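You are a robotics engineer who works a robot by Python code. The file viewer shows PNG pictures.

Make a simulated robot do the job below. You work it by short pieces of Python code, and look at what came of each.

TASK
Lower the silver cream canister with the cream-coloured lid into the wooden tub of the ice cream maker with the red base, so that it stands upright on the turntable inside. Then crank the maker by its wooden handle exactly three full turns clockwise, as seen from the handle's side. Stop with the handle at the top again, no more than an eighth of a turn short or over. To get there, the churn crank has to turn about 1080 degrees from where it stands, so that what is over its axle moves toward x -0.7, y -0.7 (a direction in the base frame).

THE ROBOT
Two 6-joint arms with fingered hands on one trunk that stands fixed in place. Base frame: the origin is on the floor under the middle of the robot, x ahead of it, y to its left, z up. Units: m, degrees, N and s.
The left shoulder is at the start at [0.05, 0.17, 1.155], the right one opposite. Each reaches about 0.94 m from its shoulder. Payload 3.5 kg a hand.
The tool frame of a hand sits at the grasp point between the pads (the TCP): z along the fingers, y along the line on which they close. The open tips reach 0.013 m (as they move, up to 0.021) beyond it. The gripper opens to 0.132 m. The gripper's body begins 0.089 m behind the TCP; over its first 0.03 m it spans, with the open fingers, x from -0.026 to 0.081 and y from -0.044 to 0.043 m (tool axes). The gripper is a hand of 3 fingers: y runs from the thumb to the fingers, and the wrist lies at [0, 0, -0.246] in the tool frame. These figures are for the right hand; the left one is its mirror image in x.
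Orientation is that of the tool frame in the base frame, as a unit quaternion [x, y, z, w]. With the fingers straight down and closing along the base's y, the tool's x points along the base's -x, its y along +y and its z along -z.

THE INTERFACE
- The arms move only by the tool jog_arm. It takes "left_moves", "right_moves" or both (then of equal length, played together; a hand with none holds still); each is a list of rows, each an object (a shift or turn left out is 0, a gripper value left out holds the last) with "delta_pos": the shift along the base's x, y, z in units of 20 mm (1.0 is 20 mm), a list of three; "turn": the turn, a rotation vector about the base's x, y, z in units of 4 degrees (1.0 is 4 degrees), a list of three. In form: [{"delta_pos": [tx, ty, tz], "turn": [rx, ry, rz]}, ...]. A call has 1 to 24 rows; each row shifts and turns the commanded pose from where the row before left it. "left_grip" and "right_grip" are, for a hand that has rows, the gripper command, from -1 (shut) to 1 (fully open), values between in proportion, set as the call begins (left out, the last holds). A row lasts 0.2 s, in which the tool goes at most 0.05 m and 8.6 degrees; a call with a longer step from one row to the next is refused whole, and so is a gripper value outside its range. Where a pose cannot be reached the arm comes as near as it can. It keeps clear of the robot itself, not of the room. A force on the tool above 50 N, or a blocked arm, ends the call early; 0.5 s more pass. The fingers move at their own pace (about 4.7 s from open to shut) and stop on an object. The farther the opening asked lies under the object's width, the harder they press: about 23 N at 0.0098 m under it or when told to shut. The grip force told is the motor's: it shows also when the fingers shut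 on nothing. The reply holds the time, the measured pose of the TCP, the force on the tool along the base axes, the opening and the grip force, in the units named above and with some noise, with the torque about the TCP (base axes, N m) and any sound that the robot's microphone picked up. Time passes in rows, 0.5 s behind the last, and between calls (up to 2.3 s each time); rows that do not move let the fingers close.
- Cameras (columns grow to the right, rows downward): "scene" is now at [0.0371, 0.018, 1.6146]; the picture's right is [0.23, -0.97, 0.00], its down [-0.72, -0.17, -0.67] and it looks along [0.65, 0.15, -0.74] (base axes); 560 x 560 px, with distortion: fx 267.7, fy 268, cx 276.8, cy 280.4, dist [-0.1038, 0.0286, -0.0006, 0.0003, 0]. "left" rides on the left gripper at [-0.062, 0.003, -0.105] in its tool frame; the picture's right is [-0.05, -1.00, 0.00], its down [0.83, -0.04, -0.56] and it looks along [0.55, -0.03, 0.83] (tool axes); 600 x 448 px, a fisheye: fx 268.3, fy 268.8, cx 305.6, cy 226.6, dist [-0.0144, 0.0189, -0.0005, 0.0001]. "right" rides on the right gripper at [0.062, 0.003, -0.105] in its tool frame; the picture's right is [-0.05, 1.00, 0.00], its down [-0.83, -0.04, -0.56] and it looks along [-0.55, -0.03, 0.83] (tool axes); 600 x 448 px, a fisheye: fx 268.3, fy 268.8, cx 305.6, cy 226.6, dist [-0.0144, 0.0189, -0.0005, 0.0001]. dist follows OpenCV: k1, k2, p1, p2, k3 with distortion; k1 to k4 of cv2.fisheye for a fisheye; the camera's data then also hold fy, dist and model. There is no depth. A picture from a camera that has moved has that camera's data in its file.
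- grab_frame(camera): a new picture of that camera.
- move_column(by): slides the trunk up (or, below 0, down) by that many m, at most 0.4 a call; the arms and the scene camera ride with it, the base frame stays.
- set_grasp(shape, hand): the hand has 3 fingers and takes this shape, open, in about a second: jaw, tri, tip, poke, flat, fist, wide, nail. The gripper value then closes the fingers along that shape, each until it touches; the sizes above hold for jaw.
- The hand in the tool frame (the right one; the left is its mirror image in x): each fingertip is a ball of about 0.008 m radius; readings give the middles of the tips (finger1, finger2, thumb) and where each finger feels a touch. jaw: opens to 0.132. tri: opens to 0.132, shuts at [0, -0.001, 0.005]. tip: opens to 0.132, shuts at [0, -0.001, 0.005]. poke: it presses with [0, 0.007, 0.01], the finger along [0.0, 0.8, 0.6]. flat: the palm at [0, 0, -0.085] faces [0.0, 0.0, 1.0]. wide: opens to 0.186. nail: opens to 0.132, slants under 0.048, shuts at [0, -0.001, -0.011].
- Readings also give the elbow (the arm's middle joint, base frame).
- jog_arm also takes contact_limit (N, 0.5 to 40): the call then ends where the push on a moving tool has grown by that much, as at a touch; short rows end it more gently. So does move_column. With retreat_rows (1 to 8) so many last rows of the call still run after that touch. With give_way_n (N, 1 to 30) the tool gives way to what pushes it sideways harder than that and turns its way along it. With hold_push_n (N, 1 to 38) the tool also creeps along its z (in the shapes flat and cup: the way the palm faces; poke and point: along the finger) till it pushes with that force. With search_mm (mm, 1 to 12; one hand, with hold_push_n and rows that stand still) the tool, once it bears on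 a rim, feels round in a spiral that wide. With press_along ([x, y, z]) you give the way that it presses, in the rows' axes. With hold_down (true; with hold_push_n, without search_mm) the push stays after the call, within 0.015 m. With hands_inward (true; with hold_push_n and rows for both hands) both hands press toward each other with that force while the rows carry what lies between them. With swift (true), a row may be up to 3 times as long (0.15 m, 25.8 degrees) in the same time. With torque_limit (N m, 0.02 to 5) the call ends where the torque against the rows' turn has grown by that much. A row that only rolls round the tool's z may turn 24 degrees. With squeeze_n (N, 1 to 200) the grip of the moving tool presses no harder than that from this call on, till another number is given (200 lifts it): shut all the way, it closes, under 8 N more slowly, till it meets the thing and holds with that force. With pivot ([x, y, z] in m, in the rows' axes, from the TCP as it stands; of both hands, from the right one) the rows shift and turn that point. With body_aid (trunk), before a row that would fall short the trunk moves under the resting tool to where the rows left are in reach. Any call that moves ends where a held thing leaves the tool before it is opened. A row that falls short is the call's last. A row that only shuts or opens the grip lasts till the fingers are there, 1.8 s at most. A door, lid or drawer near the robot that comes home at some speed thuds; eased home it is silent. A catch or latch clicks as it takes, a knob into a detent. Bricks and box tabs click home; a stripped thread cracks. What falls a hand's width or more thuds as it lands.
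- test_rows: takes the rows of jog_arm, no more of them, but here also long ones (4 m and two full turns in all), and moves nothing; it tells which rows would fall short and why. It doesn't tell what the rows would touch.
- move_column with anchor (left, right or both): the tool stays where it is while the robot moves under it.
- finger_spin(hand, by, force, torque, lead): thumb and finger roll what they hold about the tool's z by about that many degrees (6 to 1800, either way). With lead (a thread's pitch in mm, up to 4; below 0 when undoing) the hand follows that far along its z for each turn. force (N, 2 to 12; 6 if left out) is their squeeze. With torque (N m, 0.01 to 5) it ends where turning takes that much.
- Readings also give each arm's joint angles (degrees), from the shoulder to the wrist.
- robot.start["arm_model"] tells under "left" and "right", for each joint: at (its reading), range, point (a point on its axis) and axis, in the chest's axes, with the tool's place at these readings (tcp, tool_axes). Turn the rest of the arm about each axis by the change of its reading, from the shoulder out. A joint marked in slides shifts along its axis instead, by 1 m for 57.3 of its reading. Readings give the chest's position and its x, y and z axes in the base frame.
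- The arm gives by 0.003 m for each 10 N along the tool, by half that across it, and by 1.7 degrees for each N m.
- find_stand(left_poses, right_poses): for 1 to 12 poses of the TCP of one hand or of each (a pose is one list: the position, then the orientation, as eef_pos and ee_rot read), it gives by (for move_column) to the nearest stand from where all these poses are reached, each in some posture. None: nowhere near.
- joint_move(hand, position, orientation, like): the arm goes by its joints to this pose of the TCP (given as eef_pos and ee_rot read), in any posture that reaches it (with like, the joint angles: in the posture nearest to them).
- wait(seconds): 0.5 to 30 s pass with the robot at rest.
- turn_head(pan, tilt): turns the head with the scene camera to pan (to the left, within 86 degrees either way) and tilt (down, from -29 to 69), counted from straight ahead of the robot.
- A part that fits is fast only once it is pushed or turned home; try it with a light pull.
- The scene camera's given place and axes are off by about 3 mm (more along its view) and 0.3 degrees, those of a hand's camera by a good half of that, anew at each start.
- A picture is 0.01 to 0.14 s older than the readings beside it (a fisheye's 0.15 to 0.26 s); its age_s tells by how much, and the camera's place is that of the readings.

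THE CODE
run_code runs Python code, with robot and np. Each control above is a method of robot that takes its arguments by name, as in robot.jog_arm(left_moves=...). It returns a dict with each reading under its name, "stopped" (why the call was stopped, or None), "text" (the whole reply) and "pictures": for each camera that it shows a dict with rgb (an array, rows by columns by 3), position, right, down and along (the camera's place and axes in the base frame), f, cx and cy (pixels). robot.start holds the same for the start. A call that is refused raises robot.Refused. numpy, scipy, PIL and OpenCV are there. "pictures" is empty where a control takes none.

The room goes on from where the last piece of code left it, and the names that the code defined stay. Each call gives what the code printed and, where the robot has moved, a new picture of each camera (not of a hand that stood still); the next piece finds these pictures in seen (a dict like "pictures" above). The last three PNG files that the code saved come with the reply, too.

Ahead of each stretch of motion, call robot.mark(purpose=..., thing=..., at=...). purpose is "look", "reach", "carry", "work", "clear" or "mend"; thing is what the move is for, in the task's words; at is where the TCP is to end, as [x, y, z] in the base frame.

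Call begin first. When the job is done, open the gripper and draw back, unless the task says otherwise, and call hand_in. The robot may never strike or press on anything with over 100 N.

Request:
begin()

```text
The code runs in /workdir/runs/start0.
time: 0.0
left_eef_pos: [0.5492, 0.2547, 1.1441]
left_ee_rot: [0.0, 1.0, 0.0, 0.0]
left_contact_force: [-0.1, 0.9, -0.4]
left_wrist_torque: [0.01, -0.04, -0.03]
left_gripper_width: 0.1318
left_grip_force: 0.0
left_shape: jaw
left_fingertips: [[-0.0116, 0.0735, 0.005], [0.0122, 0.0739, 0.0051], [0.001, -0.0749, 0.0041]]
left_joint angles: [9.6, 115.1, 0.0, 7.9, 0.0, -115.1, 80.4]
left_elbow: [0.4578, 0.2392, 1.3502]
right_eef_pos: [0.584, -0.2395, 1.1179]
right_ee_rot: [0.0, 1.0, 0.0, 0.0]
right_contact_force: [-0.3, 0.2, 0.0]
right_wrist_torque: [0.0, 0.0, 0.03]
right_gripper_width: 0.1319
right_grip_force: 0.2
right_shape: jaw
right_fingertips: [[0.0118, 0.0738, 0.0046], [-0.0114, 0.0741, 0.0047], [-0.0002, -0.0745, 0.0043]]
right_joint angles: [7.4, 111.2, 0.0, 9.1, 0.0, -111.2, -97.4]
right_elbow: [0.4898, -0.2253, 1.33]
trunk travel left (down, up): [-0.64, 0.07]
chest position: [-0.0003, 0.0003, 1.1543]
chest axes: [[1.0, 0.0002, -0.0002], [-0.0002, 1.0, 0.0], [0.0002, 0.0, 1.0]]
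head pan, tilt: [13.1, 47.8]
at 0 s; pictures: scene, right, left
```

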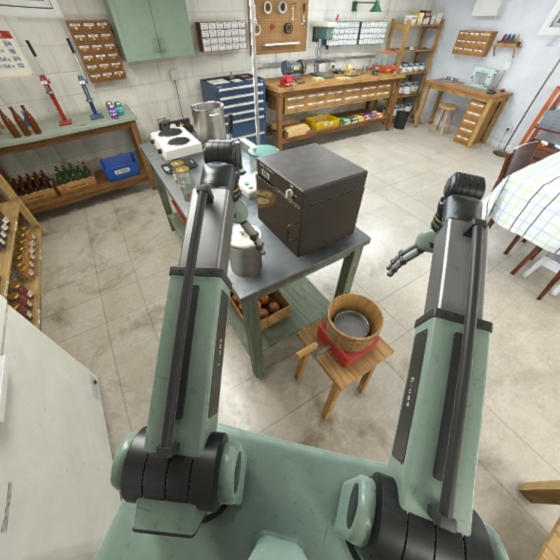

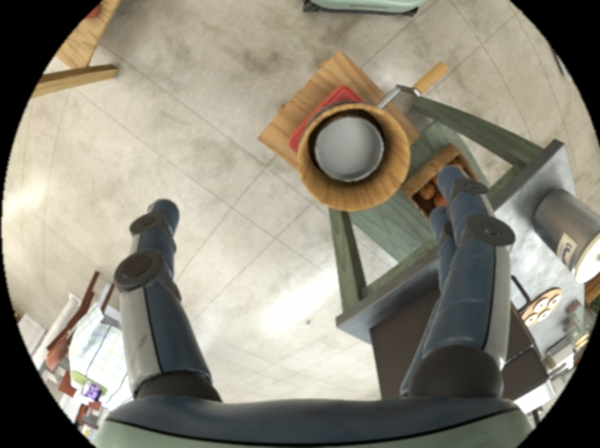

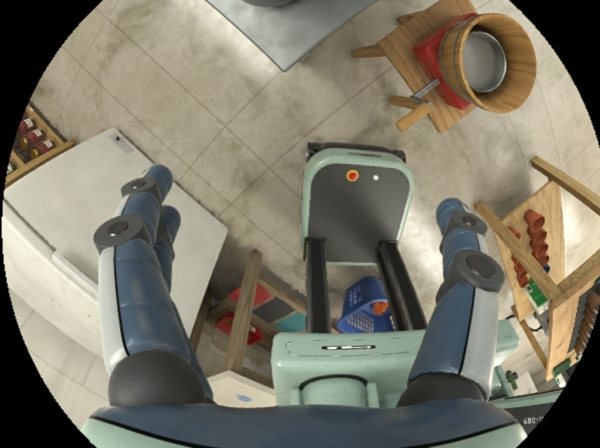

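```python
import cv2, json
from PIL import Image
S=robot.start
print(S.keys())
print(json.dumps(S['arm_model'],indent=0,default=str)[:4000])
for k,p in S['pictures'].items():
    print(k,{a:(b if a!='rgb' else b.shape) for a,b in p.items()})
P0=S['pictures']
def crop(p,x0,y0,x1,y1,s,name):
    im=Image.fromarray(np.asarray(p['rgb']).astype(np.uint8)).crop((x0,y0,x1,y1)).resize((int((x1-x0)*s),int((y1-y0)*s)),Image.BICUBIC)
    im.save(name)
crop(P0['scene'],200,200,420,420,4.5,'a.png')
crop(P0['right'],240,30,600,300,3,'b.png')
crop(P0['left'],330,0,560,160,4.5,'c.png')
```

```text
dict_keys(['stopped', 'text', 'time', 'left_eef_pos', 'left_ee_rot', 'left_contact_force', 'left_wrist_torque', 'left_gripper_width', 'left_grip_force', 'left_shape', 'left_fingertips', 'left_joint angles', 'left_elbow', 'right_eef_pos', 'right_ee_rot', 'right_contact_force', 'right_wrist_torque', 'right_gripper_width', 'right_grip_force', 'right_shape', 'right_fingertips', 'right_joint angles', 'right_elbow', 'trunk travel left (down, up)', 'chest position', 'chest axes', 'head pan, tilt', 'pictures', 'arm_model'])
{
"left": {
"at": [
9.6,
115.1,
0.01,
7.92,
0.0,
-115.1,
80.41
],
"range": [
[
-107.0,
107.0
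],
[
38.0,
138.0
],
[
0.0,
0.0
],
[
0.0,
16.0
],
[
-164.0,
164.0
],
[
-115.0,
115.0
],
[
-172.0,
172.0
]
],
"point": [
[
0.0498,
0.17,
-0.1293
],
[
0.0498,
0.17,
0.0007
],
[
0.3177,
0.2153,
0.128
],
[
0.4589,
0.2392,
0.1951
],
[
0.4589,
0.2392,
0.1951
],
[
0.5482,
0.2543,
0.2376
],
[
0.5482,
0.2543,
0.1726
]
],
"axis": [
[
-0.0002,
0.0,
1.0
],
[
0.1668,
-0.986,
0.0
],
[
0.0,
0.0,
0.0
],
[
0.8928,
0.151,
0.4243
],
[
-0.8928,
-0.151,
-0.4243
],
[
0.1668,
-0.986,
-0.0001
],
[
-0.0002,
-0.0001,
1.0
]
],
"slides": [
false,
false,
false,
true,
false,
false,
false
],
"tcp": [
0.5482,
0.2543,
-0.0088
],
"tool_axes": [
[
-1.0,
-0.0002,
-0.0002
],
[
-0.0002,
1.0,
0.0001
],
[
0.0002,
0.0001,
-1.0
]
]
},
"right": {
"at": [
7.41,
111.23,
0.0,
9.06,
0.01,
-111.19,
-97.4
],
"range": [
[
-107.0,
107.0
],
[
38.0,
138.0
],
[
0.0,
0.0
],
[
0.0,
16.0
],
[
-164.0,
164.0
],
[
-115.0,
115.0
],
[
-172.0,
172.0
]
],
"point": [
[
0.0498,
-0.17,
-0.1293
],
[
0.0498,
-0.17,
0.0007
],
[
0.3271,
-0.2061,
0.1094
],
[
0.4917,
-0.2275,
0.1739
],
[
0.4917,
-0.2275,
0.1739
],
[
0.5842,
-0.2395,
0.2101
],
[
0.5842,
-0.2395,
0.1451
]
],
"axis": [
[
0.0002,
0.0,
-1.0
],
[
-0.129,
-0.9916,
0.0
],
[
0.0,
0.0,
0.0
],
[
0.9243,
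-0.1202,
0.3622
],
[
0.9243,
-0.1202,
0.3622
],
[
-0.1289,
-0.9917,
-0.0002
],
[
0.0009,
0.0001,
-1.0
]
],
"slides": [
false,
false,
false,
true,
false,
false,
false
],
"tcp": [
0.5844,
-0.2395,
-0.0363
],
"tool_axes": [
[
-1.0,
0.0001,
-0.0009
],
[
0.0001,
1.0,
0.0001
],
[
0.0009,
0.0001,
-1.0
]
]
}
}
scene {'position': array([0.0371, 0.018 , 1.6146]), 'right': array([ 0.2275, -0.9738,  0.    ]), 'down': array([-0.7218, -0.1687, -0.6712]), 'along': array([ 0.6536,  0.1527, -0.7413]), 'f': 267.7, 'cx': 276.8, 'cy': 280.4, 'fy': 268.0, 'dist': array([-0.1038,  0.0286, -0.0006,  0.0003,  0.    ]), 'model': 'radial', 'age_s': 0.044, 'rgb': (560, 560, 3)}
right {'position': array([ 0.5231, -0.2359,  1.2217]), 'right': array([ 5.060e-02,  9.988e-01, -8.000e-04]), 'down': array([ 0.8307, -0.0416,  0.5552]), 'along': array([ 0.5545, -0.0287, -0.8317]), 'f': 268.3, 'cx': 305.6, 'cy': 226.6, 'fy': 268.8, 'dist': array([-0.0144,  0.0189, -0.0005,  0.0001]), 'model': 'fisheye', 'age_s': 0.184, 'rgb': (448, 600, 3)}
left {'position': array([0.6104, 0.2574, 1.2494]), 'right': array([ 5.220e-02, -9.986e-01, -3.000e-04]), 'down': array([-0.8304, -0.0436,  0.5555]), 'along': array([-0.5548, -0.0287, -0.8315]), 'f': 268.3, 'cx': 305.6, 'cy': 226.6, 'fy': 268.8, 'dist': array([-0.0144,  0.0189, -0.0005,  0.0001]), 'model': 'fisheye', 'age_s': 0.21, 'rgb': (448, 600, 3)}
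at 0 s; pictures: a.png, b.png, c.png
```

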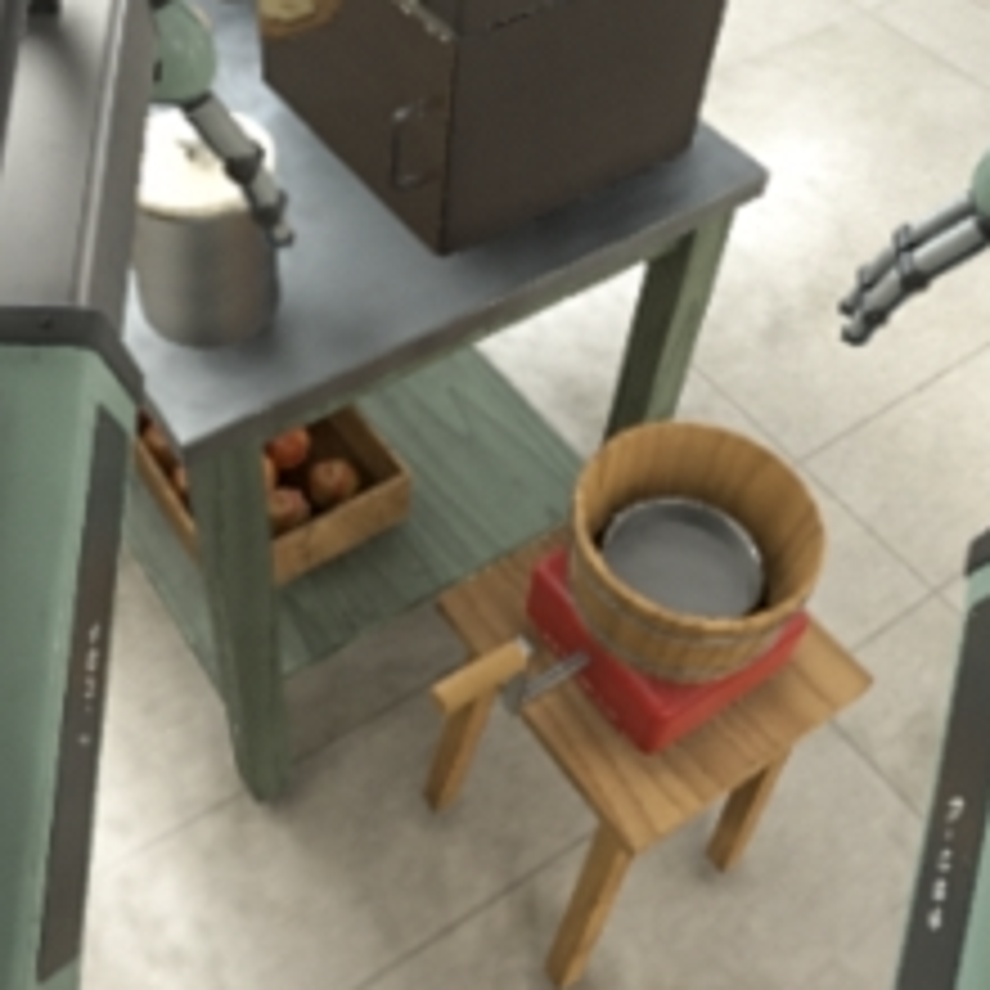

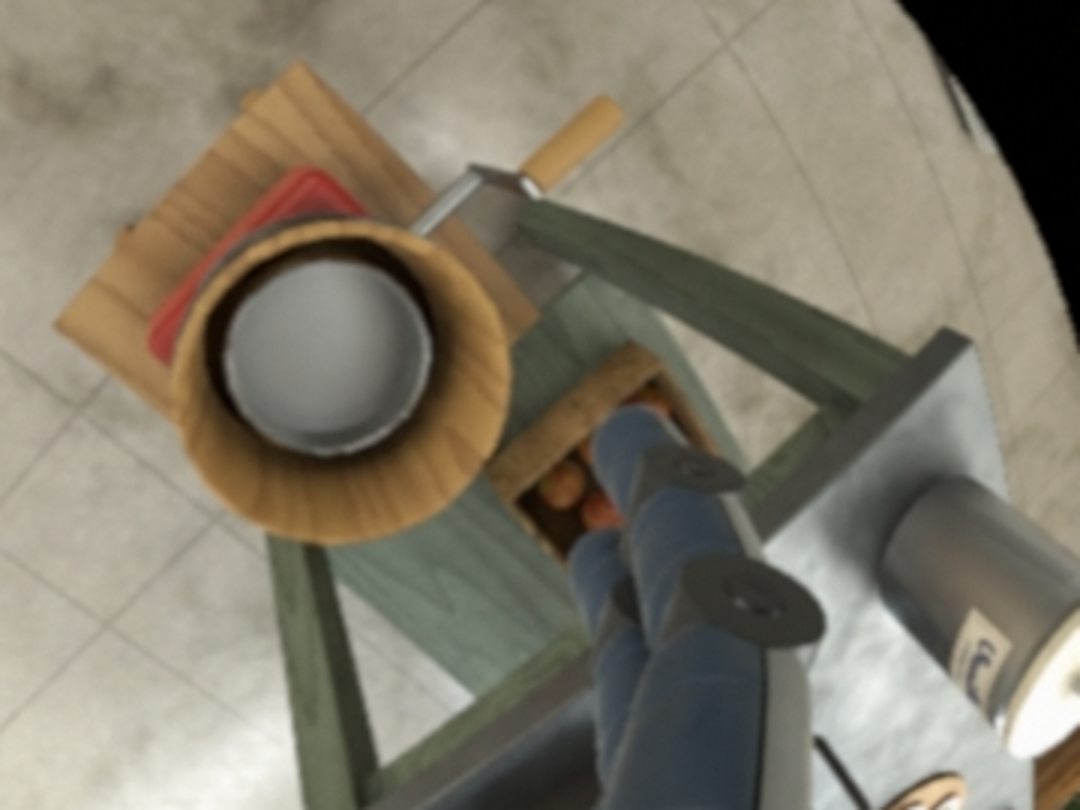

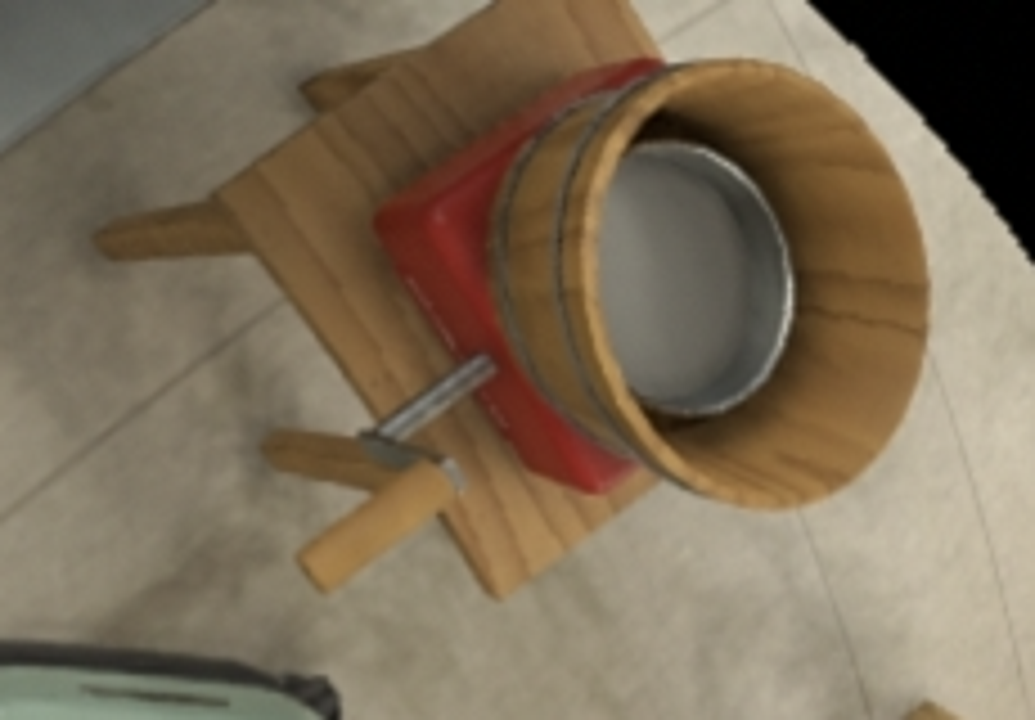

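```python
from scipy.spatial.transform import Rotation as R
from scipy.optimize import least_squares
np.set_printoptions(precision=4,suppress=True,linewidth=150)
def K(p): return np.array([[p['f'],0,p['cx']],[0,p['fy'],p['cy']],[0,0,1.]])
def Rc(p): return np.stack([p['right'],p['down'],p['along']],1)
def ray(p,u,v):
    a=np.array([[[u,v]]],float)
    if p['model']=='fisheye': n=cv2.fisheye.undistortPoints(a,K(p),np.array(p['dist']))[0,0]
    else: n=cv2.undistortPointsIter(a,K(p),np.array(p['dist']),None,None,(3,100,1e-9))[0,0]
    d=Rc(p)@np.array([n[0],n[1],1]); return np.array(p['position']),d/np.linalg.norm(d)
def proj(p,X):
    X=np.atleast_2d(X); c=(X-p['position'])@Rc(p)
    if p['model']=='fisheye':
        r=np.hypot(c[:,0],c[:,1]); th=np.arctan2(r,c[:,2]); k=p['dist']
        td=th*(1+k[0]*th**2+k[1]*th**4+k[2]*th**6+k[3]*th**8)
        return np.stack([p['f']*td*c[:,0]/r+p['cx'],p['fy']*td*c[:,1]/r+p['cy']],1)
    return cv2.projectPoints(c.astype(float),np.zeros(3),np.zeros(3),K(p),np.array(p['dist']))[0][:,0]
def tri(*rs):
    A=np.zeros((3,3));b=np.zeros(3)
    for o,d in rs:
        M=np.eye(3)-np.outer(d,d);A+=M;b+=M@o
    X=np.linalg.solve(A,b)
    return X,np.array([np.linalg.norm(np.cross(X-o,d)) for o,d in rs])
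def onz(r,z):
    o,d=r; return o+d*(z-o[2])/d[2]
a=lambda u,v: ray(P0['scene'],200+u/4.5-.5,200+v/4.5-.5)
b=lambda u,v: ray(P0['right'],240+u/3-.5,30+v/3-.5)
c=lambda u,v: ray(P0['left'],330+u/4.5-.5,v/4.5-.5)
print('handle tip',tri(a(440,700),b(613,108),c(312,577)))
print('handle root',tri(a(524,655),b(530,182),c(444,477)))
print('axle outer',tri(a(513,697),b(475,175),c(372,440)))
print('axle inner',tri(a(585,660),c(490,365)))
print('stool corner near',tri(a(637,850),b(302,60),c(498,598)))
print('stool corner left',tri(a(438,602),b(540,315),c(213,192)))
print('stool corner right',tri(a(873,682),b(53,323)))
print('table corner',tri(a(185,447),b(972,342),ray(P0['left'],283,70)))
print('table corner2',tri(a(768,174),ray(P0['right'],336,320)))
```

```text
handle tip (array([0.5034, 0.0475, 0.6854]), array([0.0015, 0.0019, 0.0006]))
handle root (array([ 0.5634, -0.0142,  0.6833]), array([0.0007, 0.002 , 0.0018]))
axle outer (array([ 0.5705, -0.016 ,  0.5813]), array([0.0046, 0.0052, 0.0017]))
axle inner (array([ 0.628 , -0.0772,  0.5851]), array([0.0017, 0.0017]))
stool corner near (array([ 0.4777, -0.1489,  0.5215]), array([0.0015, 0.0031, 0.0021]))
stool corner left (array([0.7024, 0.0767, 0.5118]), array([0.0006, 0.0021, 0.0019]))
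stool corner right (array([ 0.696 , -0.3718,  0.5268]), array([0.0024, 0.0024]))
table corner (array([0.6058, 0.2901, 0.8327]), array([0.001 , 0.0017, 0.0015]))
table corner2 (array([ 1.0921, -0.1874,  0.817 ]), array([0.0082, 0.0082]))
at 0 s; pictures: none, as the robot has not moved
```

```python
def avg(cam,n=6):
    ps=[robot.grab_frame(camera=cam)['pictures'][cam] for i in range(n)]
    p=dict(ps[-1]); p['rgb']=np.mean([q['rgb'].astype(float) for q in ps],0)
    for k in ['position','right','down','along']: p[k]=np.mean([q[k] for q in ps],0)
    return p
A0={k:avg(k,4) for k in ['scene','right','left']}
crop(A0['scene'],210,200,300,300,10,'a.png')
crop(A0['right'],500,150,600,310,7,'b.png')
crop(A0['left'],190,0,390,90,5,'c.png')
```

```text
at 0 s; pictures: a.png, b.png, c.png
```

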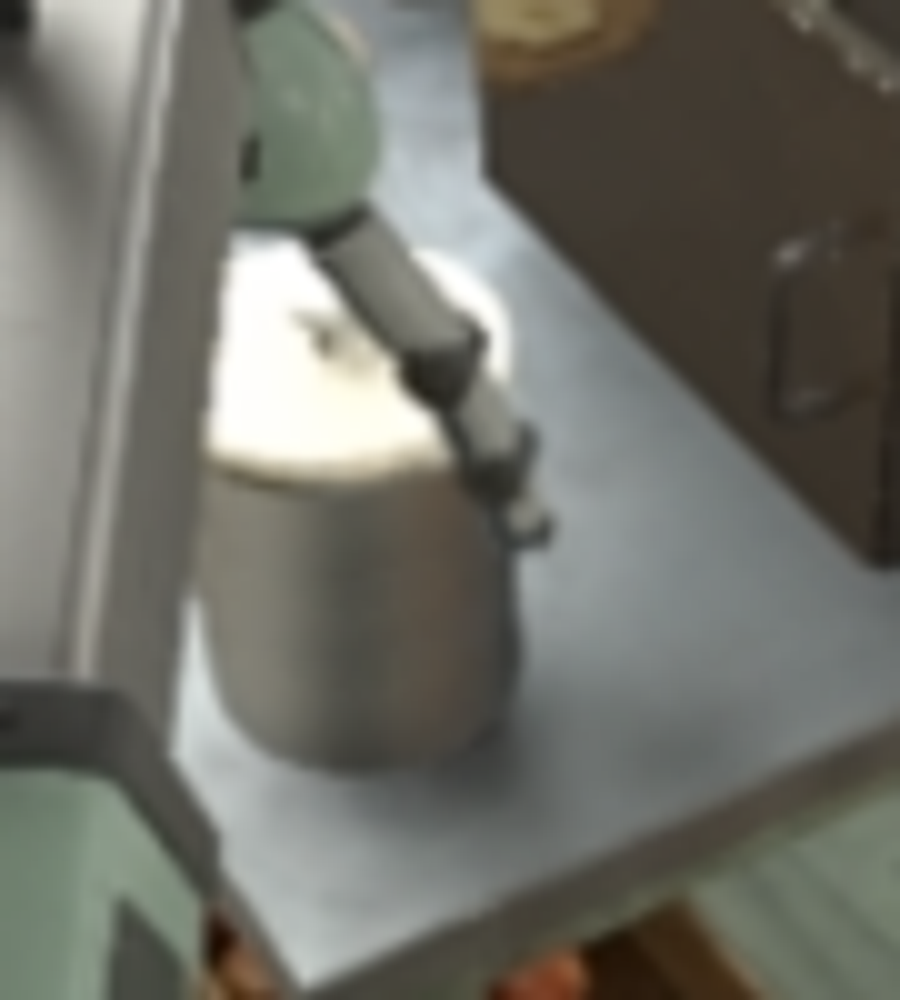

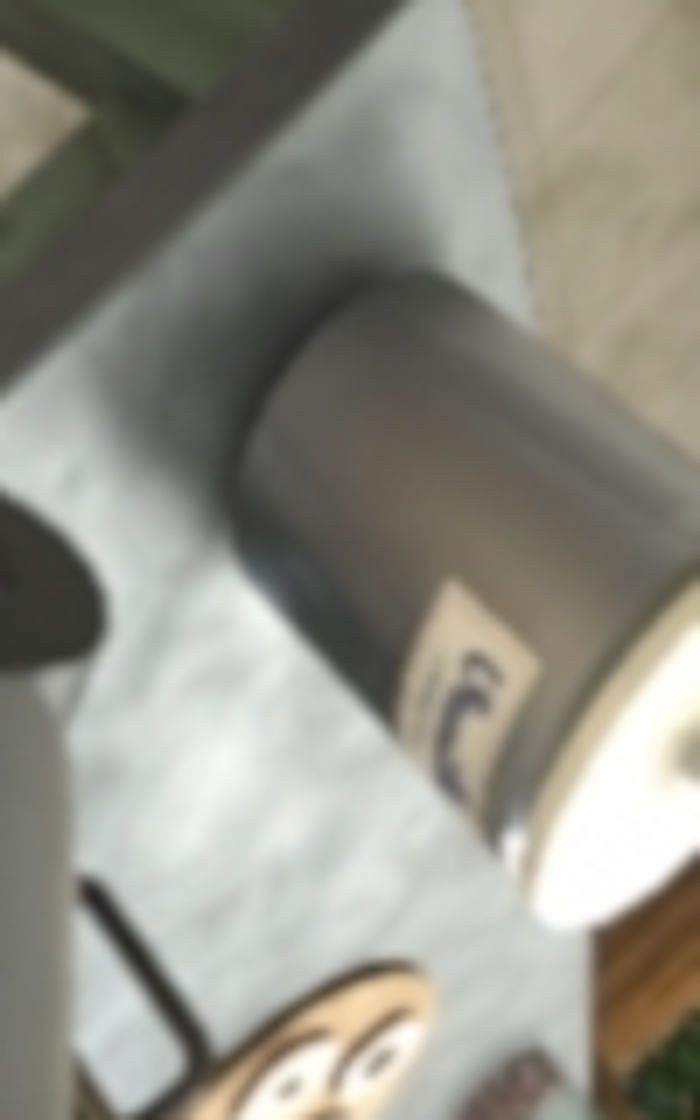

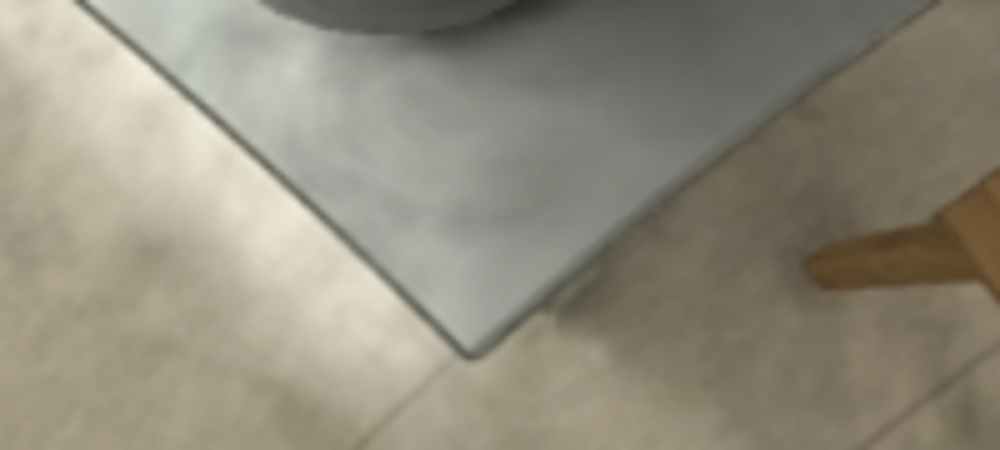

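```python
def mk(p,x0,y0,s): return lambda u,v: ray(p,x0+u/s-.5,y0+v/s-.5)
a2=mk(A0['scene'],210,200,10); b2=mk(A0['right'],500,150,7); c2=mk(A0['left'],190,0,5)
def fitc(rs,x0,z=None):
    def f(x):
        zz=x[2] if z is None else z
        return [np.linalg.norm(onz(r,zz)[:2]-x[:2])-x[3] for r in rs]
    s=least_squares(f,x0); return s.x,np.abs(s.fun).max()
print('corner',tri(a2(305,990),c2(472,355),b(972,342)))
bot=[a2(225,712),a2(280,755),a2(350,772),a2(430,762),a2(490,725),b2(375,275),b2(300,335),b2(255,410),b2(232,490),c2(265,3),c2(320,25),c2(390,35),c2(460,25),c2(510,5)]
print('bottom',fitc(bot,[.75,.3,.83,.07]),fitc(bot,[.75,.3,.83,.07],.832))
top=[a2(215,450),a2(270,470),a2(340,474),a2(410,455),a2(510,340),a2(495,290),a2(440,250),b2(695,600),b2(620,700),b2(565,800),b2(535,890),b2(560,930),b2(620,915),b2(690,860)]
print('lid',fitc(top,[.75,.3,1,.07]))
print('stem',tri(a2(325,345),b2(695,755)))
rim=[a(670,422),a(760,447),a(815,500),a(826,550),a(790,605),a(720,627),a(640,605),a(585,550),a(573,500),a(600,447),
 b(340,220),b(440,245),b(500,320),b(508,400),b(450,500),b(340,543),b(230,505),b(175,410),b(195,310),b(260,245),
 c(730,60),c(840,105),c(910,210),c(928,330),c(880,460),c(780,510),c(680,480),c(600,380),c(578,260),c(610,125)]
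print('rim outer',fitc(rim,[.7,-.15,.78,.11]))
tt=[a(680,497),a(735,520),a(762,570),a(625,508),a(603,545),b(330,260),b(410,295),b(432,355),b(400,425),b(330,455),b(250,425),b(225,355),b(255,285),c(670,142),c(740,175),c(785,250),c(790,320),c(755,390),c(690,415)]
print('turntable rim',fitc(tt,[.7,-.15,.68,.08]))
```

```text
corner (array([0.6055, 0.2902, 0.8337]), array([0.0013, 0.0013, 0.0014]))
bottom (array([0.7667, 0.316 , 0.8386, 0.0602]), np.float64(0.004123502386699632)) (array([ 0.7661,  0.3192, -0.2759,  0.0566]), np.float64(0.006615638753053807))
lid (array([0.7646, 0.3172, 1.0057, 0.069 ]), np.float64(0.0072421126420823545))
stem (array([0.7663, 0.3189, 1.0066]), array([0.0002, 0.0002]))
rim outer (array([ 0.6999, -0.1481,  0.7384,  0.1113]), np.float64(0.004280231631314441))
turntable rim (array([ 0.7015, -0.1491,  0.6626,  0.0764]), np.float64(0.003352388665165032))
at 0 s; pictures: none, as the robot has not moved
```

```python
def circ(c,r,n=60):
    t=np.linspace(0,2*np.pi,n); return np.stack([c[0]+r*np.cos(t),c[1]+r*np.sin(t),np.full(n,c[2])],1)
def over(p,box,s,curves,name,gamma=1):
    x0,y0,x1,y1=box
    rgb=(255*(np.asarray(p['rgb'])/255.)**gamma).astype(np.uint8)
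    im=np.array(Image.fromarray(rgb).crop(box).resize((int((x1-x0)*s),int((y1-y0)*s)),Image.BICUBIC))
    for cv in curves:
        for u,v in proj(p,cv): cv2.circle(im,(int((u+.5-x0)*s),int((v+.5-y0)*s)),2,(0,255,255),-1)
    Image.fromarray(im).save(name)
def ori(az,tilt): return R.from_euler('z',az,degrees=True)*R.from_euler('y',-tilt,degrees=True)*R.from_quat([0,1,0,0])
print(ori(12,20).as_matrix())
print('box corner',onz(a2(880,570),.833),onz(a2(487,180),.833),onz(a(692,148),.833))
def pose(p,r): return list(map(float,p))+list(map(float,r.as_quat()))
L=[pose([.726,.31,1.09],ori(12,20)),pose([.766,.318,.975],ori(12,20)),pose([.766,.318,1.06],ori(12,20)),pose([.70,-.149,.96],ori(-26,20)),pose([.70,-.149,.77],ori(-26,20))]
print(robot.find_stand(left_poses=L)['text'])
ax=np.array([-1,1,0])/2**.5; tv=np.array([-1,-1,0])/2**.5; up=np.array([0,0,1.])
for tilt in (20,25,30,35):
    C=np.array([.528,.022,.583])
    L=[pose(C+.1*(np.cos(t)*up+np.sin(t)*tv),ori(-45,tilt)) for t in np.arange(12)*np.pi/6]
    print(tilt,robot.find_stand(left_poses=L)['text'])
cs=[circ([.766,.318,.833],.06),circ([.766,.318,1.0],.064),circ([.70,-.1485,.739],.111),circ([.701,-.149,.663],.076)]
over(A0['scene'],(210,200,400,380),5,cs,'a.png'); over(A0['right'],(280,80,600,310),3.5,cs,'b.png')
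```

```text
[[-0.9192 -0.2079  0.3345]
 [-0.1954  0.9781  0.0711]
 [-0.342  -0.     -0.9397]]
box corner [0.881 0.124 0.833] [1.1207 0.3675 0.833 ] [ 1.1092 -0.1057  0.833 ]
by: 0.0
20 by: -0.6
25 by: None
30 by: None
35 by: None
at 0 s; pictures: scene, a.png, b.png
```

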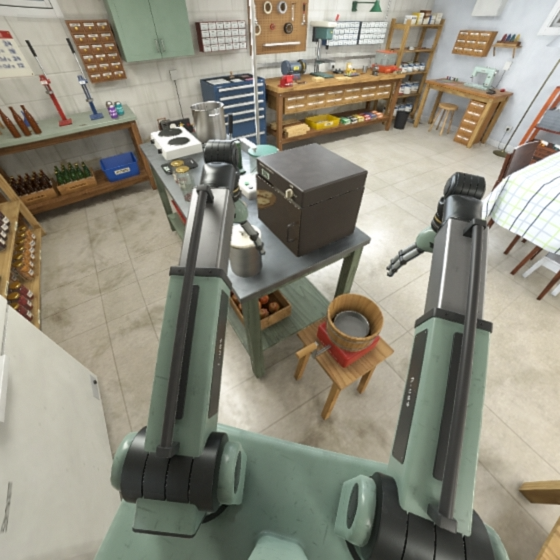

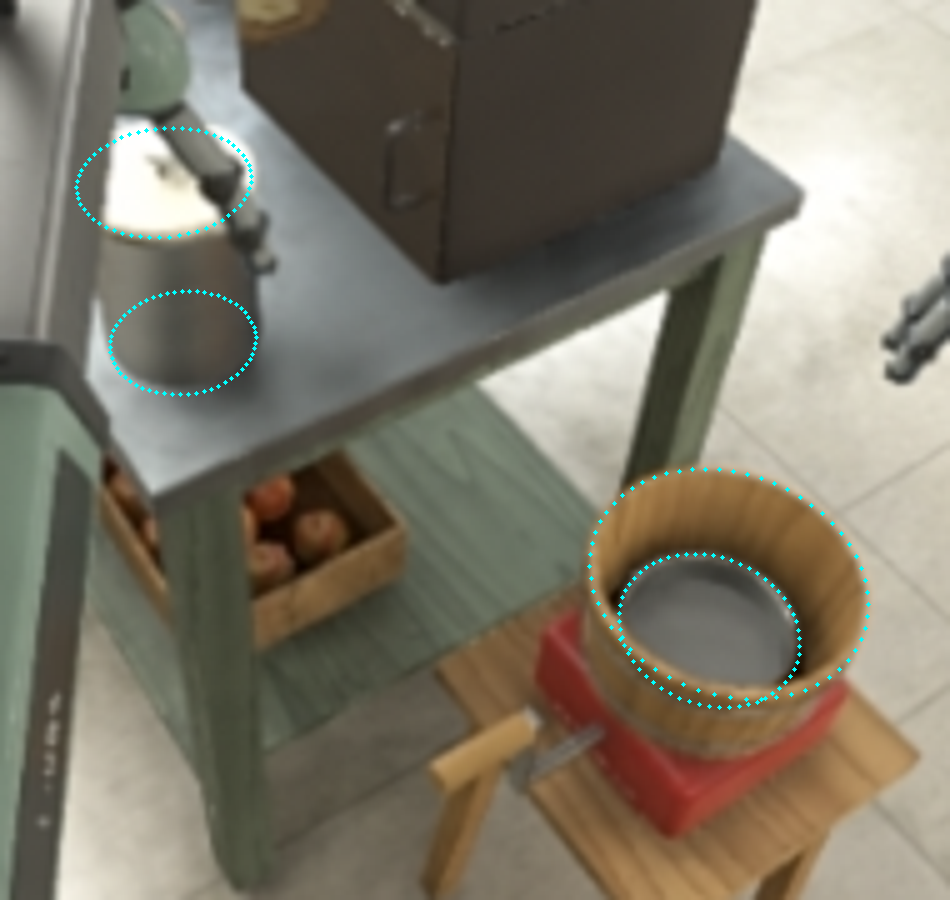

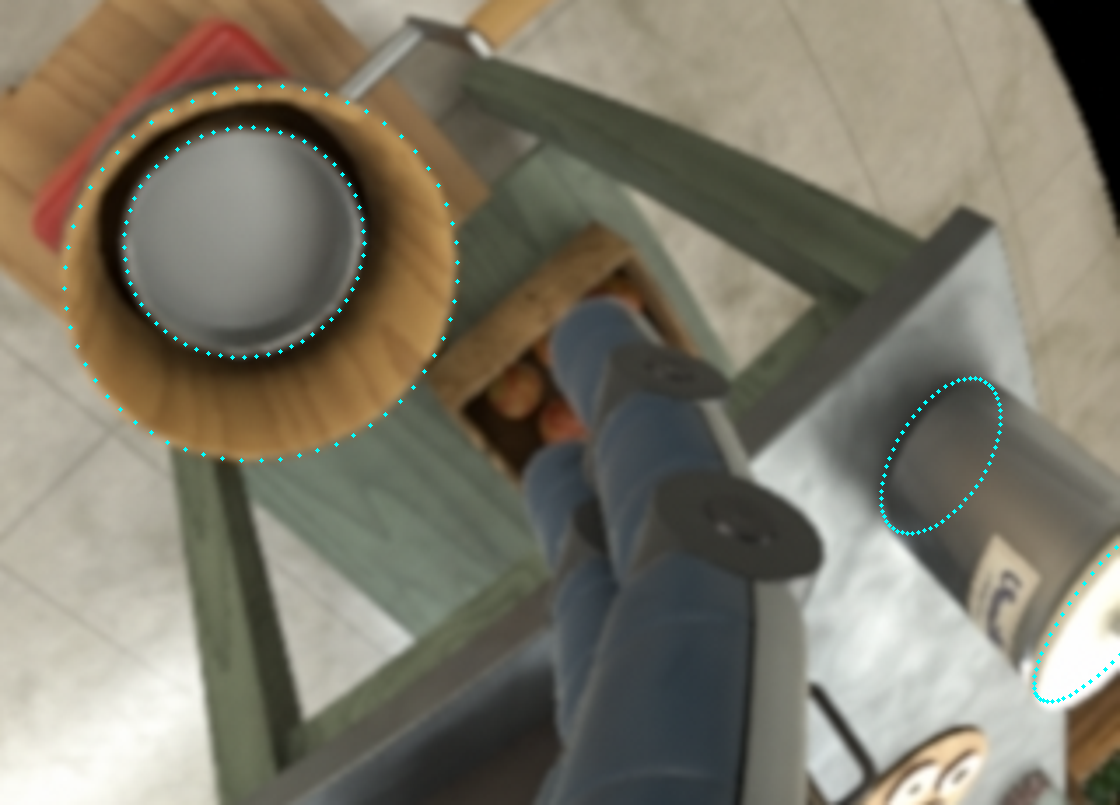

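```python
def ik(hand,p,r,h=1.155):
    w=np.array(p)-.246*r.as_matrix()[:,2]; d=w-np.array([.05,.17 if hand=='left' else -.17,h])
    n=np.linalg.norm(d)
    return np.array([np.degrees(np.arctan2(d[1],d[0])),np.degrees(np.arcsin(d[2]/n)),n,np.degrees(np.arccos(d@r.as_matrix()[:,2]/n))])
C=np.array([.528,.022,.583])
for hand in ('left','right'):
  for tilt in (0,10,15,20,30,45,60,90):
    L=[pose(C+.1*(np.cos(t)*up+np.sin(t)*tv),ori(-45,tilt)) for t in np.arange(12)*np.pi/6]
    print(hand,tilt,robot.find_stand(**{hand+'_poses':L})['text'])
def row(dp,dr): return {'delta_pos':[float(x) for x in np.array(dp)/.02],'turn':[float(x) for x in dr.as_rotvec(degrees=True)/4]}
def rows_of(p0,r0,path):
    out=[]
    for p,r in path:
        out.append(row(np.array(p)-p0,r*r0.inv())); p0,r0=np.array(p),r
    return out
last=S
def cur(hand): return np.array(last[hand+'_eef_pos']),R.from_quat(last[hand+'_ee_rot'])
path=[([.53,.02,.9],ori(-45,20))]+[(C+.1*(np.cos(t)*up+np.sin(t)*tv),ori(-45,20)) for t in np.arange(12)*np.pi/6]
print(robot.test_rows(left_moves=rows_of(*cur('left'),path))['text'])
for p,r in path: print(ik('left',p,r))
```

```text
left 0 by: -0.3
left 10 by: -0.2
left 15 by: -0.5
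left 20 by: -0.6
left 30 by: None
left 45 by: None
left 60 by: None
left 90 by: None
right 0 by: -0.3
right 10 by: -0.2
right 15 by: -0.5
right 20 by: None
right 30 by: None
right 45 by: None
right 60 by: None
right 90 by: None
left hand would fall short: row 4, 5, 6, 7, 8, 9, 10 (row 4: the arm would meet the robot's body; short by 0.015 m and 0.0 degrees; another posture of the arm reaches the last pose; with body_aid the robot looks for a place from which the rows are in reach)
left fingertips at the last pose, as now bent (base frame): [[0.624, 0.1, 0.671], [0.608, 0.116, 0.662], [0.511, 0.003, 0.667]]
[-12.1466  -3.1718   0.4308  70.1919]
[-11.941  -29.3801   0.4909  44.7003]
[-17.9145 -32.2668   0.4762  40.6106]
[-22.7402 -36.8983   0.4844  35.1827]
[-24.5978 -41.7029   0.5123  30.1764]
[-22.7402 -45.2543   0.5503  27.0976]
[-17.9145 -46.7088   0.5872  26.7745]
[-11.941  -45.8623   0.6143  29.0724]
[ -6.6794 -43.0879   0.6257  33.0822]
[ -3.2532 -39.1236   0.6194  37.7296]
[ -2.0832 -34.847    0.5965  42.0561]
[ -3.2532 -31.1846   0.5617  45.1804]
[ -6.6794 -29.0895   0.5229  46.2636]
at 0 s; pictures: scene
```

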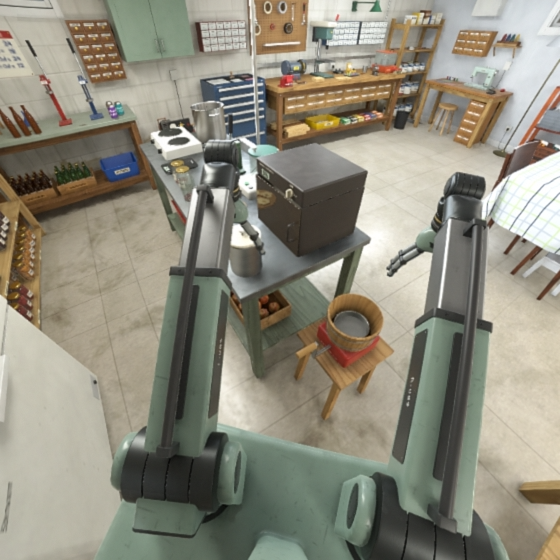

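```python
def orif(az,tilt): return ori(az,tilt)*R.from_euler('z',180,degrees=True)
def ease(n,a=.25):
    t=(np.arange(n)+.5)/n; v=np.minimum(1,np.minimum(t,1-t)/a); return np.cumsum(v)/v.sum()
def show(r,hand='left'):
    print('stopped',r['stopped'],'t',r['time'],*[f"\n  {k}: {r[hand+'_'+k]}" for k in ['eef_pos','ee_rot','contact_force','wrist_torque','gripper_width','grip_force','joint angles']])
pl,rl=cur('left'); pr,rr=cur('right')
goal=np.array([.747,.314,1.10]); ss=ease(24,.15)
pathL=[(pl+(goal-pl)*s, ori(12*s,14*s)*R.from_euler('z',180*s,degrees=True)) for s in ss]
gr=np.array([.52,-.42,1.118])
pathR=[(pr+(gr-pr)*s, ori(35*s,0)) for s in ss]
rowsL=rows_of(pl,rl,pathL); rowsR=rows_of(pr,rr,pathR)
print(max(np.linalg.norm(r['turn'])*4 for r in rowsL),rowsL[10])
print(robot.test_rows(left_moves=rowsL,right_moves=rowsR)['text'])
for p in ([.766,.318,1.02],[.766,.318,1.07],goal): print(ik('left',p,orif(12,14)))
for p in ([.70,-.149,1.02],[.70,-.149,.82]): print(ik('left',p,orif(-26,14)))
```

```text
8.259806922970311 {'delta_pos': [0.48374999999999946, 0.14502717391304543, -0.10785326086957259], 'turn': [0.24334142798063657, -0.14971995205782734, -2.042416790875081]}
every row is in reach
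left fingertips at the last pose, as now bent (base frame): [[0.752, 0.239, 1.093], [0.774, 0.244, 1.099], [0.732, 0.387, 1.097]]
right fingertips at the last pose, as now bent (base frame): [[0.469, -0.366, 1.113], [0.489, -0.352, 1.113], [0.564, -0.481, 1.114]]
[11.6503  8.7767  0.6796 84.7769]
[11.6503 12.8895  0.689  88.8897]
[11.6432 15.7297  0.6776 91.73  ]
[-26.153    8.8687   0.6726  84.8687]
[-26.153   -8.246    0.6715  67.7541]
at 0 s; pictures: scene
```

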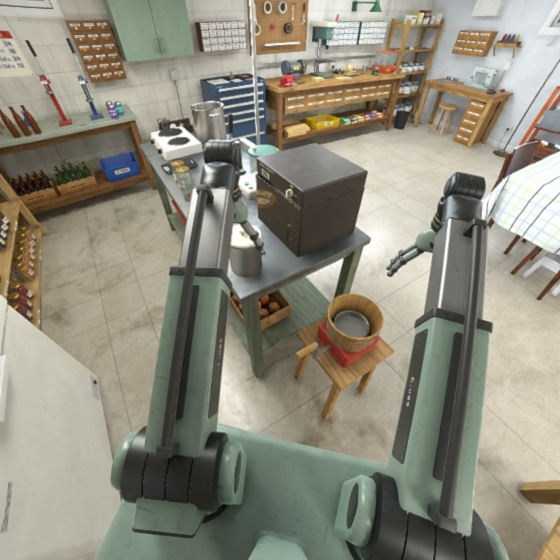

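```python
robot.mark(purpose='reach',thing='silver cream canister',at=[.766,.318,1.025])
last=robot.jog_arm(left_moves=rowsL,right_moves=rowsR,left_grip=0.3)
print(last['text'])
A1={k:avg(k,3) for k in ['scene','right','left']}
crop(A1['left'],130,60,480,400,3,'a.png')
crop(A1['scene'],200,170,310,300,8,'b.png')
print(proj(A1['right'],[[.766,.318,1.0]]))
```

```text
time: 6.0
left_eef_pos: [0.7472, 0.314, 1.1008]
left_ee_rot: [0.987, 0.105, 0.12, -0.013]
left_contact_force: [-0.3, 0.2, -0.3]
left_wrist_torque: [0.01, -0.01, 0.03]
left_gripper_width: 0.0862
left_grip_force: 0.1
left_shape: jaw
left_fingertips: [[-0.0114, 0.05, 0.0049], [0.0123, 0.0499, 0.0045], [0.0003, -0.0524, 0.0038]]
left_joint angles: [11.6, 105.8, 0.0, 14.8, 0.0, -91.9, -89.4]
left_elbow: [0.5943, 0.2851, 1.3125]
right_eef_pos: [0.5202, -0.4201, 1.118]
right_ee_rot: [-0.3, 0.954, 0.001, 0.0]
right_contact_force: [0.7, -0.6, -0.1]
right_wrist_torque: [0.0, -0.02, -0.02]
right_gripper_width: 0.1319
right_grip_force: 0.0
right_shape: jaw
right_fingertips: [[0.0118, 0.0738, 0.0046], [-0.0114, 0.0741, 0.0047], [-0.0002, -0.0745, 0.0043]]
right_joint angles: [28.0, 111.5, 0.0, 8.8, 0.1, -111.6, -153.0]
right_elbow: [0.441, -0.3772, 1.3292]
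left joints allow a turn about the tool's z of: [80.0, -260.0]
right joints allow a turn about the tool's z of: [320.0, -20.0]
trunk travel left (down, up): [-0.64, 0.07]
chest position: [-0.0002, 0.0002, 1.1543]
chest axes: [[1.0, 0.0, -0.0003], [0.0, 1.0, 0.0001], [0.0003, -0.0001, 1.0]]
head pan, tilt: [13.1, 47.8]
[[482.5335 378.463 ]]
at 6 s; pictures: scene, right, left, a.png, b.png
```

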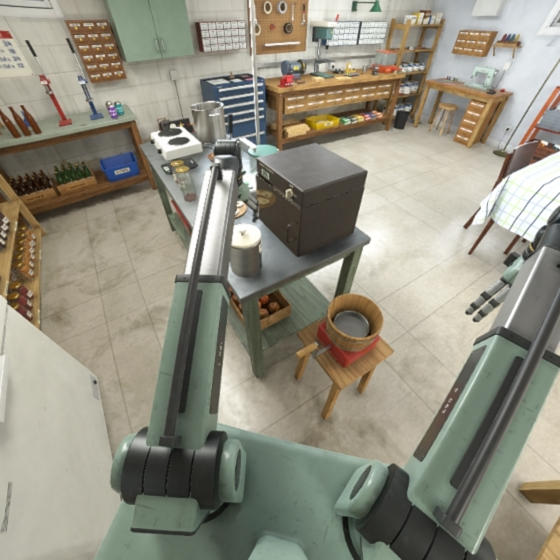

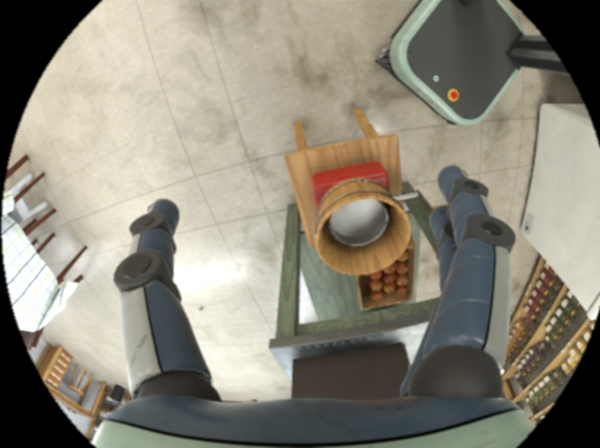

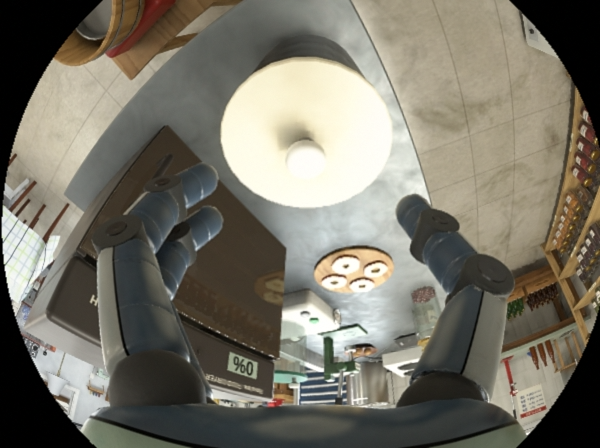

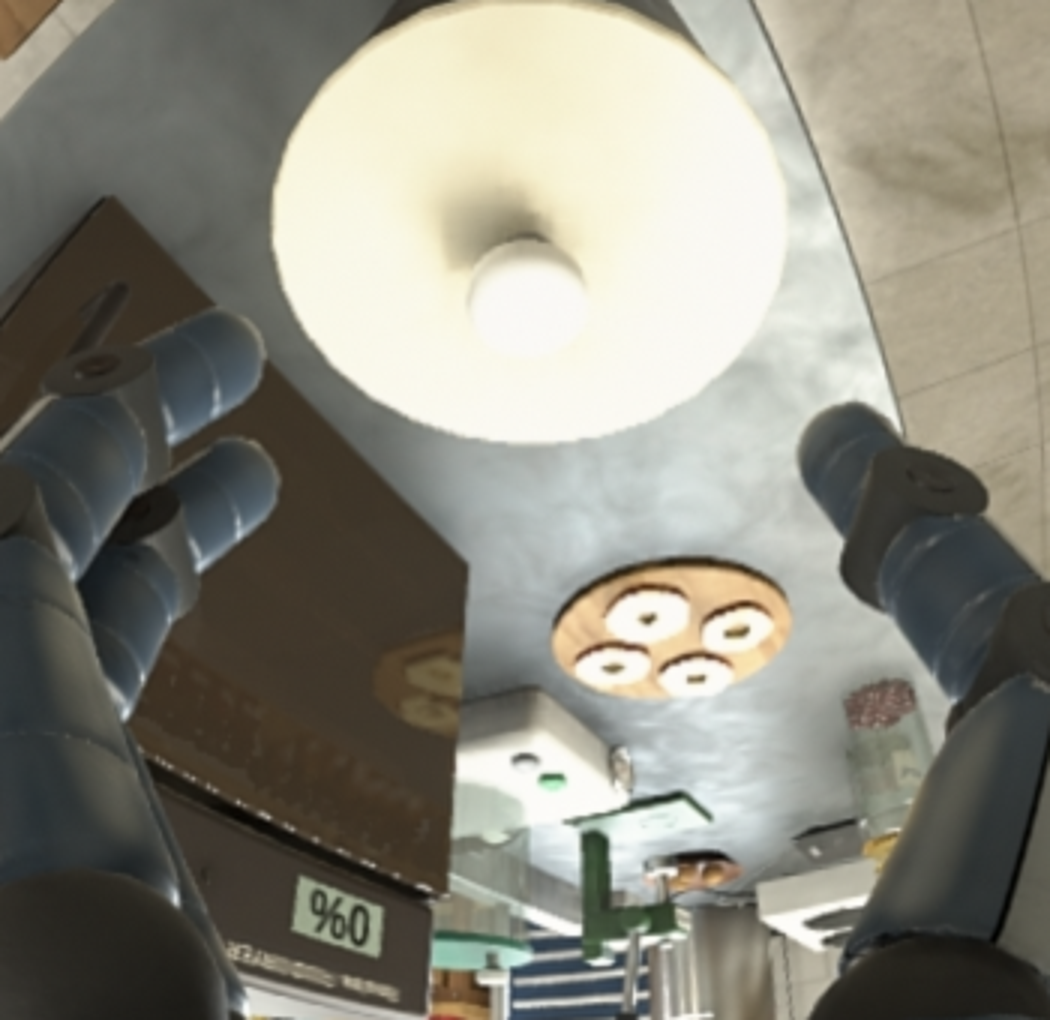

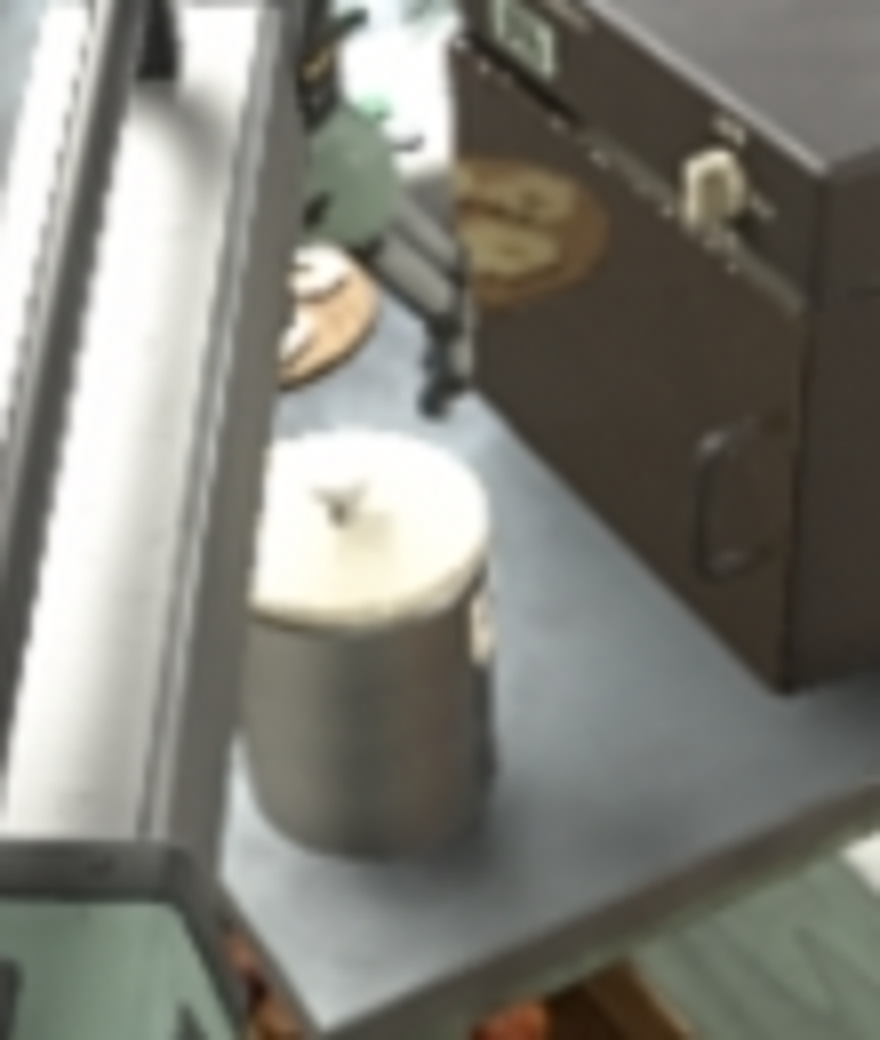

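```python
l1=mk(A1['left'],130,60,3); s1=mk(A1['scene'],200,170,8)
lid=[l1(273,225),l1(310,340),l1(400,412),l1(530,443),l1(660,412),l1(750,325),l1(787,210),l1(760,115),l1(690,45),l1(530,8),l1(400,35),l1(300,135)]
for z in (.99,1.0,1.01): print(z,fitc(lid,[.766,.318,z,.06],z))
sl=[s1(290,437),s1(360,428),s1(440,450),s1(488,510),s1(440,585),s1(340,608),s1(270,597)]
print(fitc(lid+sl,[.766,.318,1,.06]))
for z in (1.015,1.02,1.025,1.03,1.035): print(onz(l1(528,298),z),np.linalg.norm(onz(l1(469,298),z)-onz(l1(587,298),z)))
print(tri(l1(528,236),s1(338,522)))
over(A1['left'],(266,110,346,200),11,[],'a.png',gamma=5)
over(A1['scene'],(222,215,267,255),22,[],'b.png',gamma=5)
```

```text
0.99 (array([0.7758, 0.3201, 0.9912, 0.0723]), np.float64(0.0021890210857890696))
1.0 (array([0.7701, 0.3187, 1.0019, 0.0687]), np.float64(0.002077902033994522))
1.01 (array([0.7645, 0.3173, 1.0103, 0.065 ]), np.float64(0.001966802941216983))
(array([0.7658, 0.3172, 1.0084, 0.0658]), np.float64(0.003187043466998482))
[0.774  0.3196 1.015 ] 0.029853152454454798
[0.7709 0.3189 1.02  ] 0.028985328255197302
[0.7677 0.3181 1.025 ] 0.02811750405593992
[0.7646 0.3173 1.03  ] 0.027249679856682453
[0.7614 0.3165 1.035 ] 0.026381855657425145
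(array([0.7591, 0.3162, 1.0097]), array([0.0006, 0.0006]))
at 6 s; pictures: a.png, b.png
```

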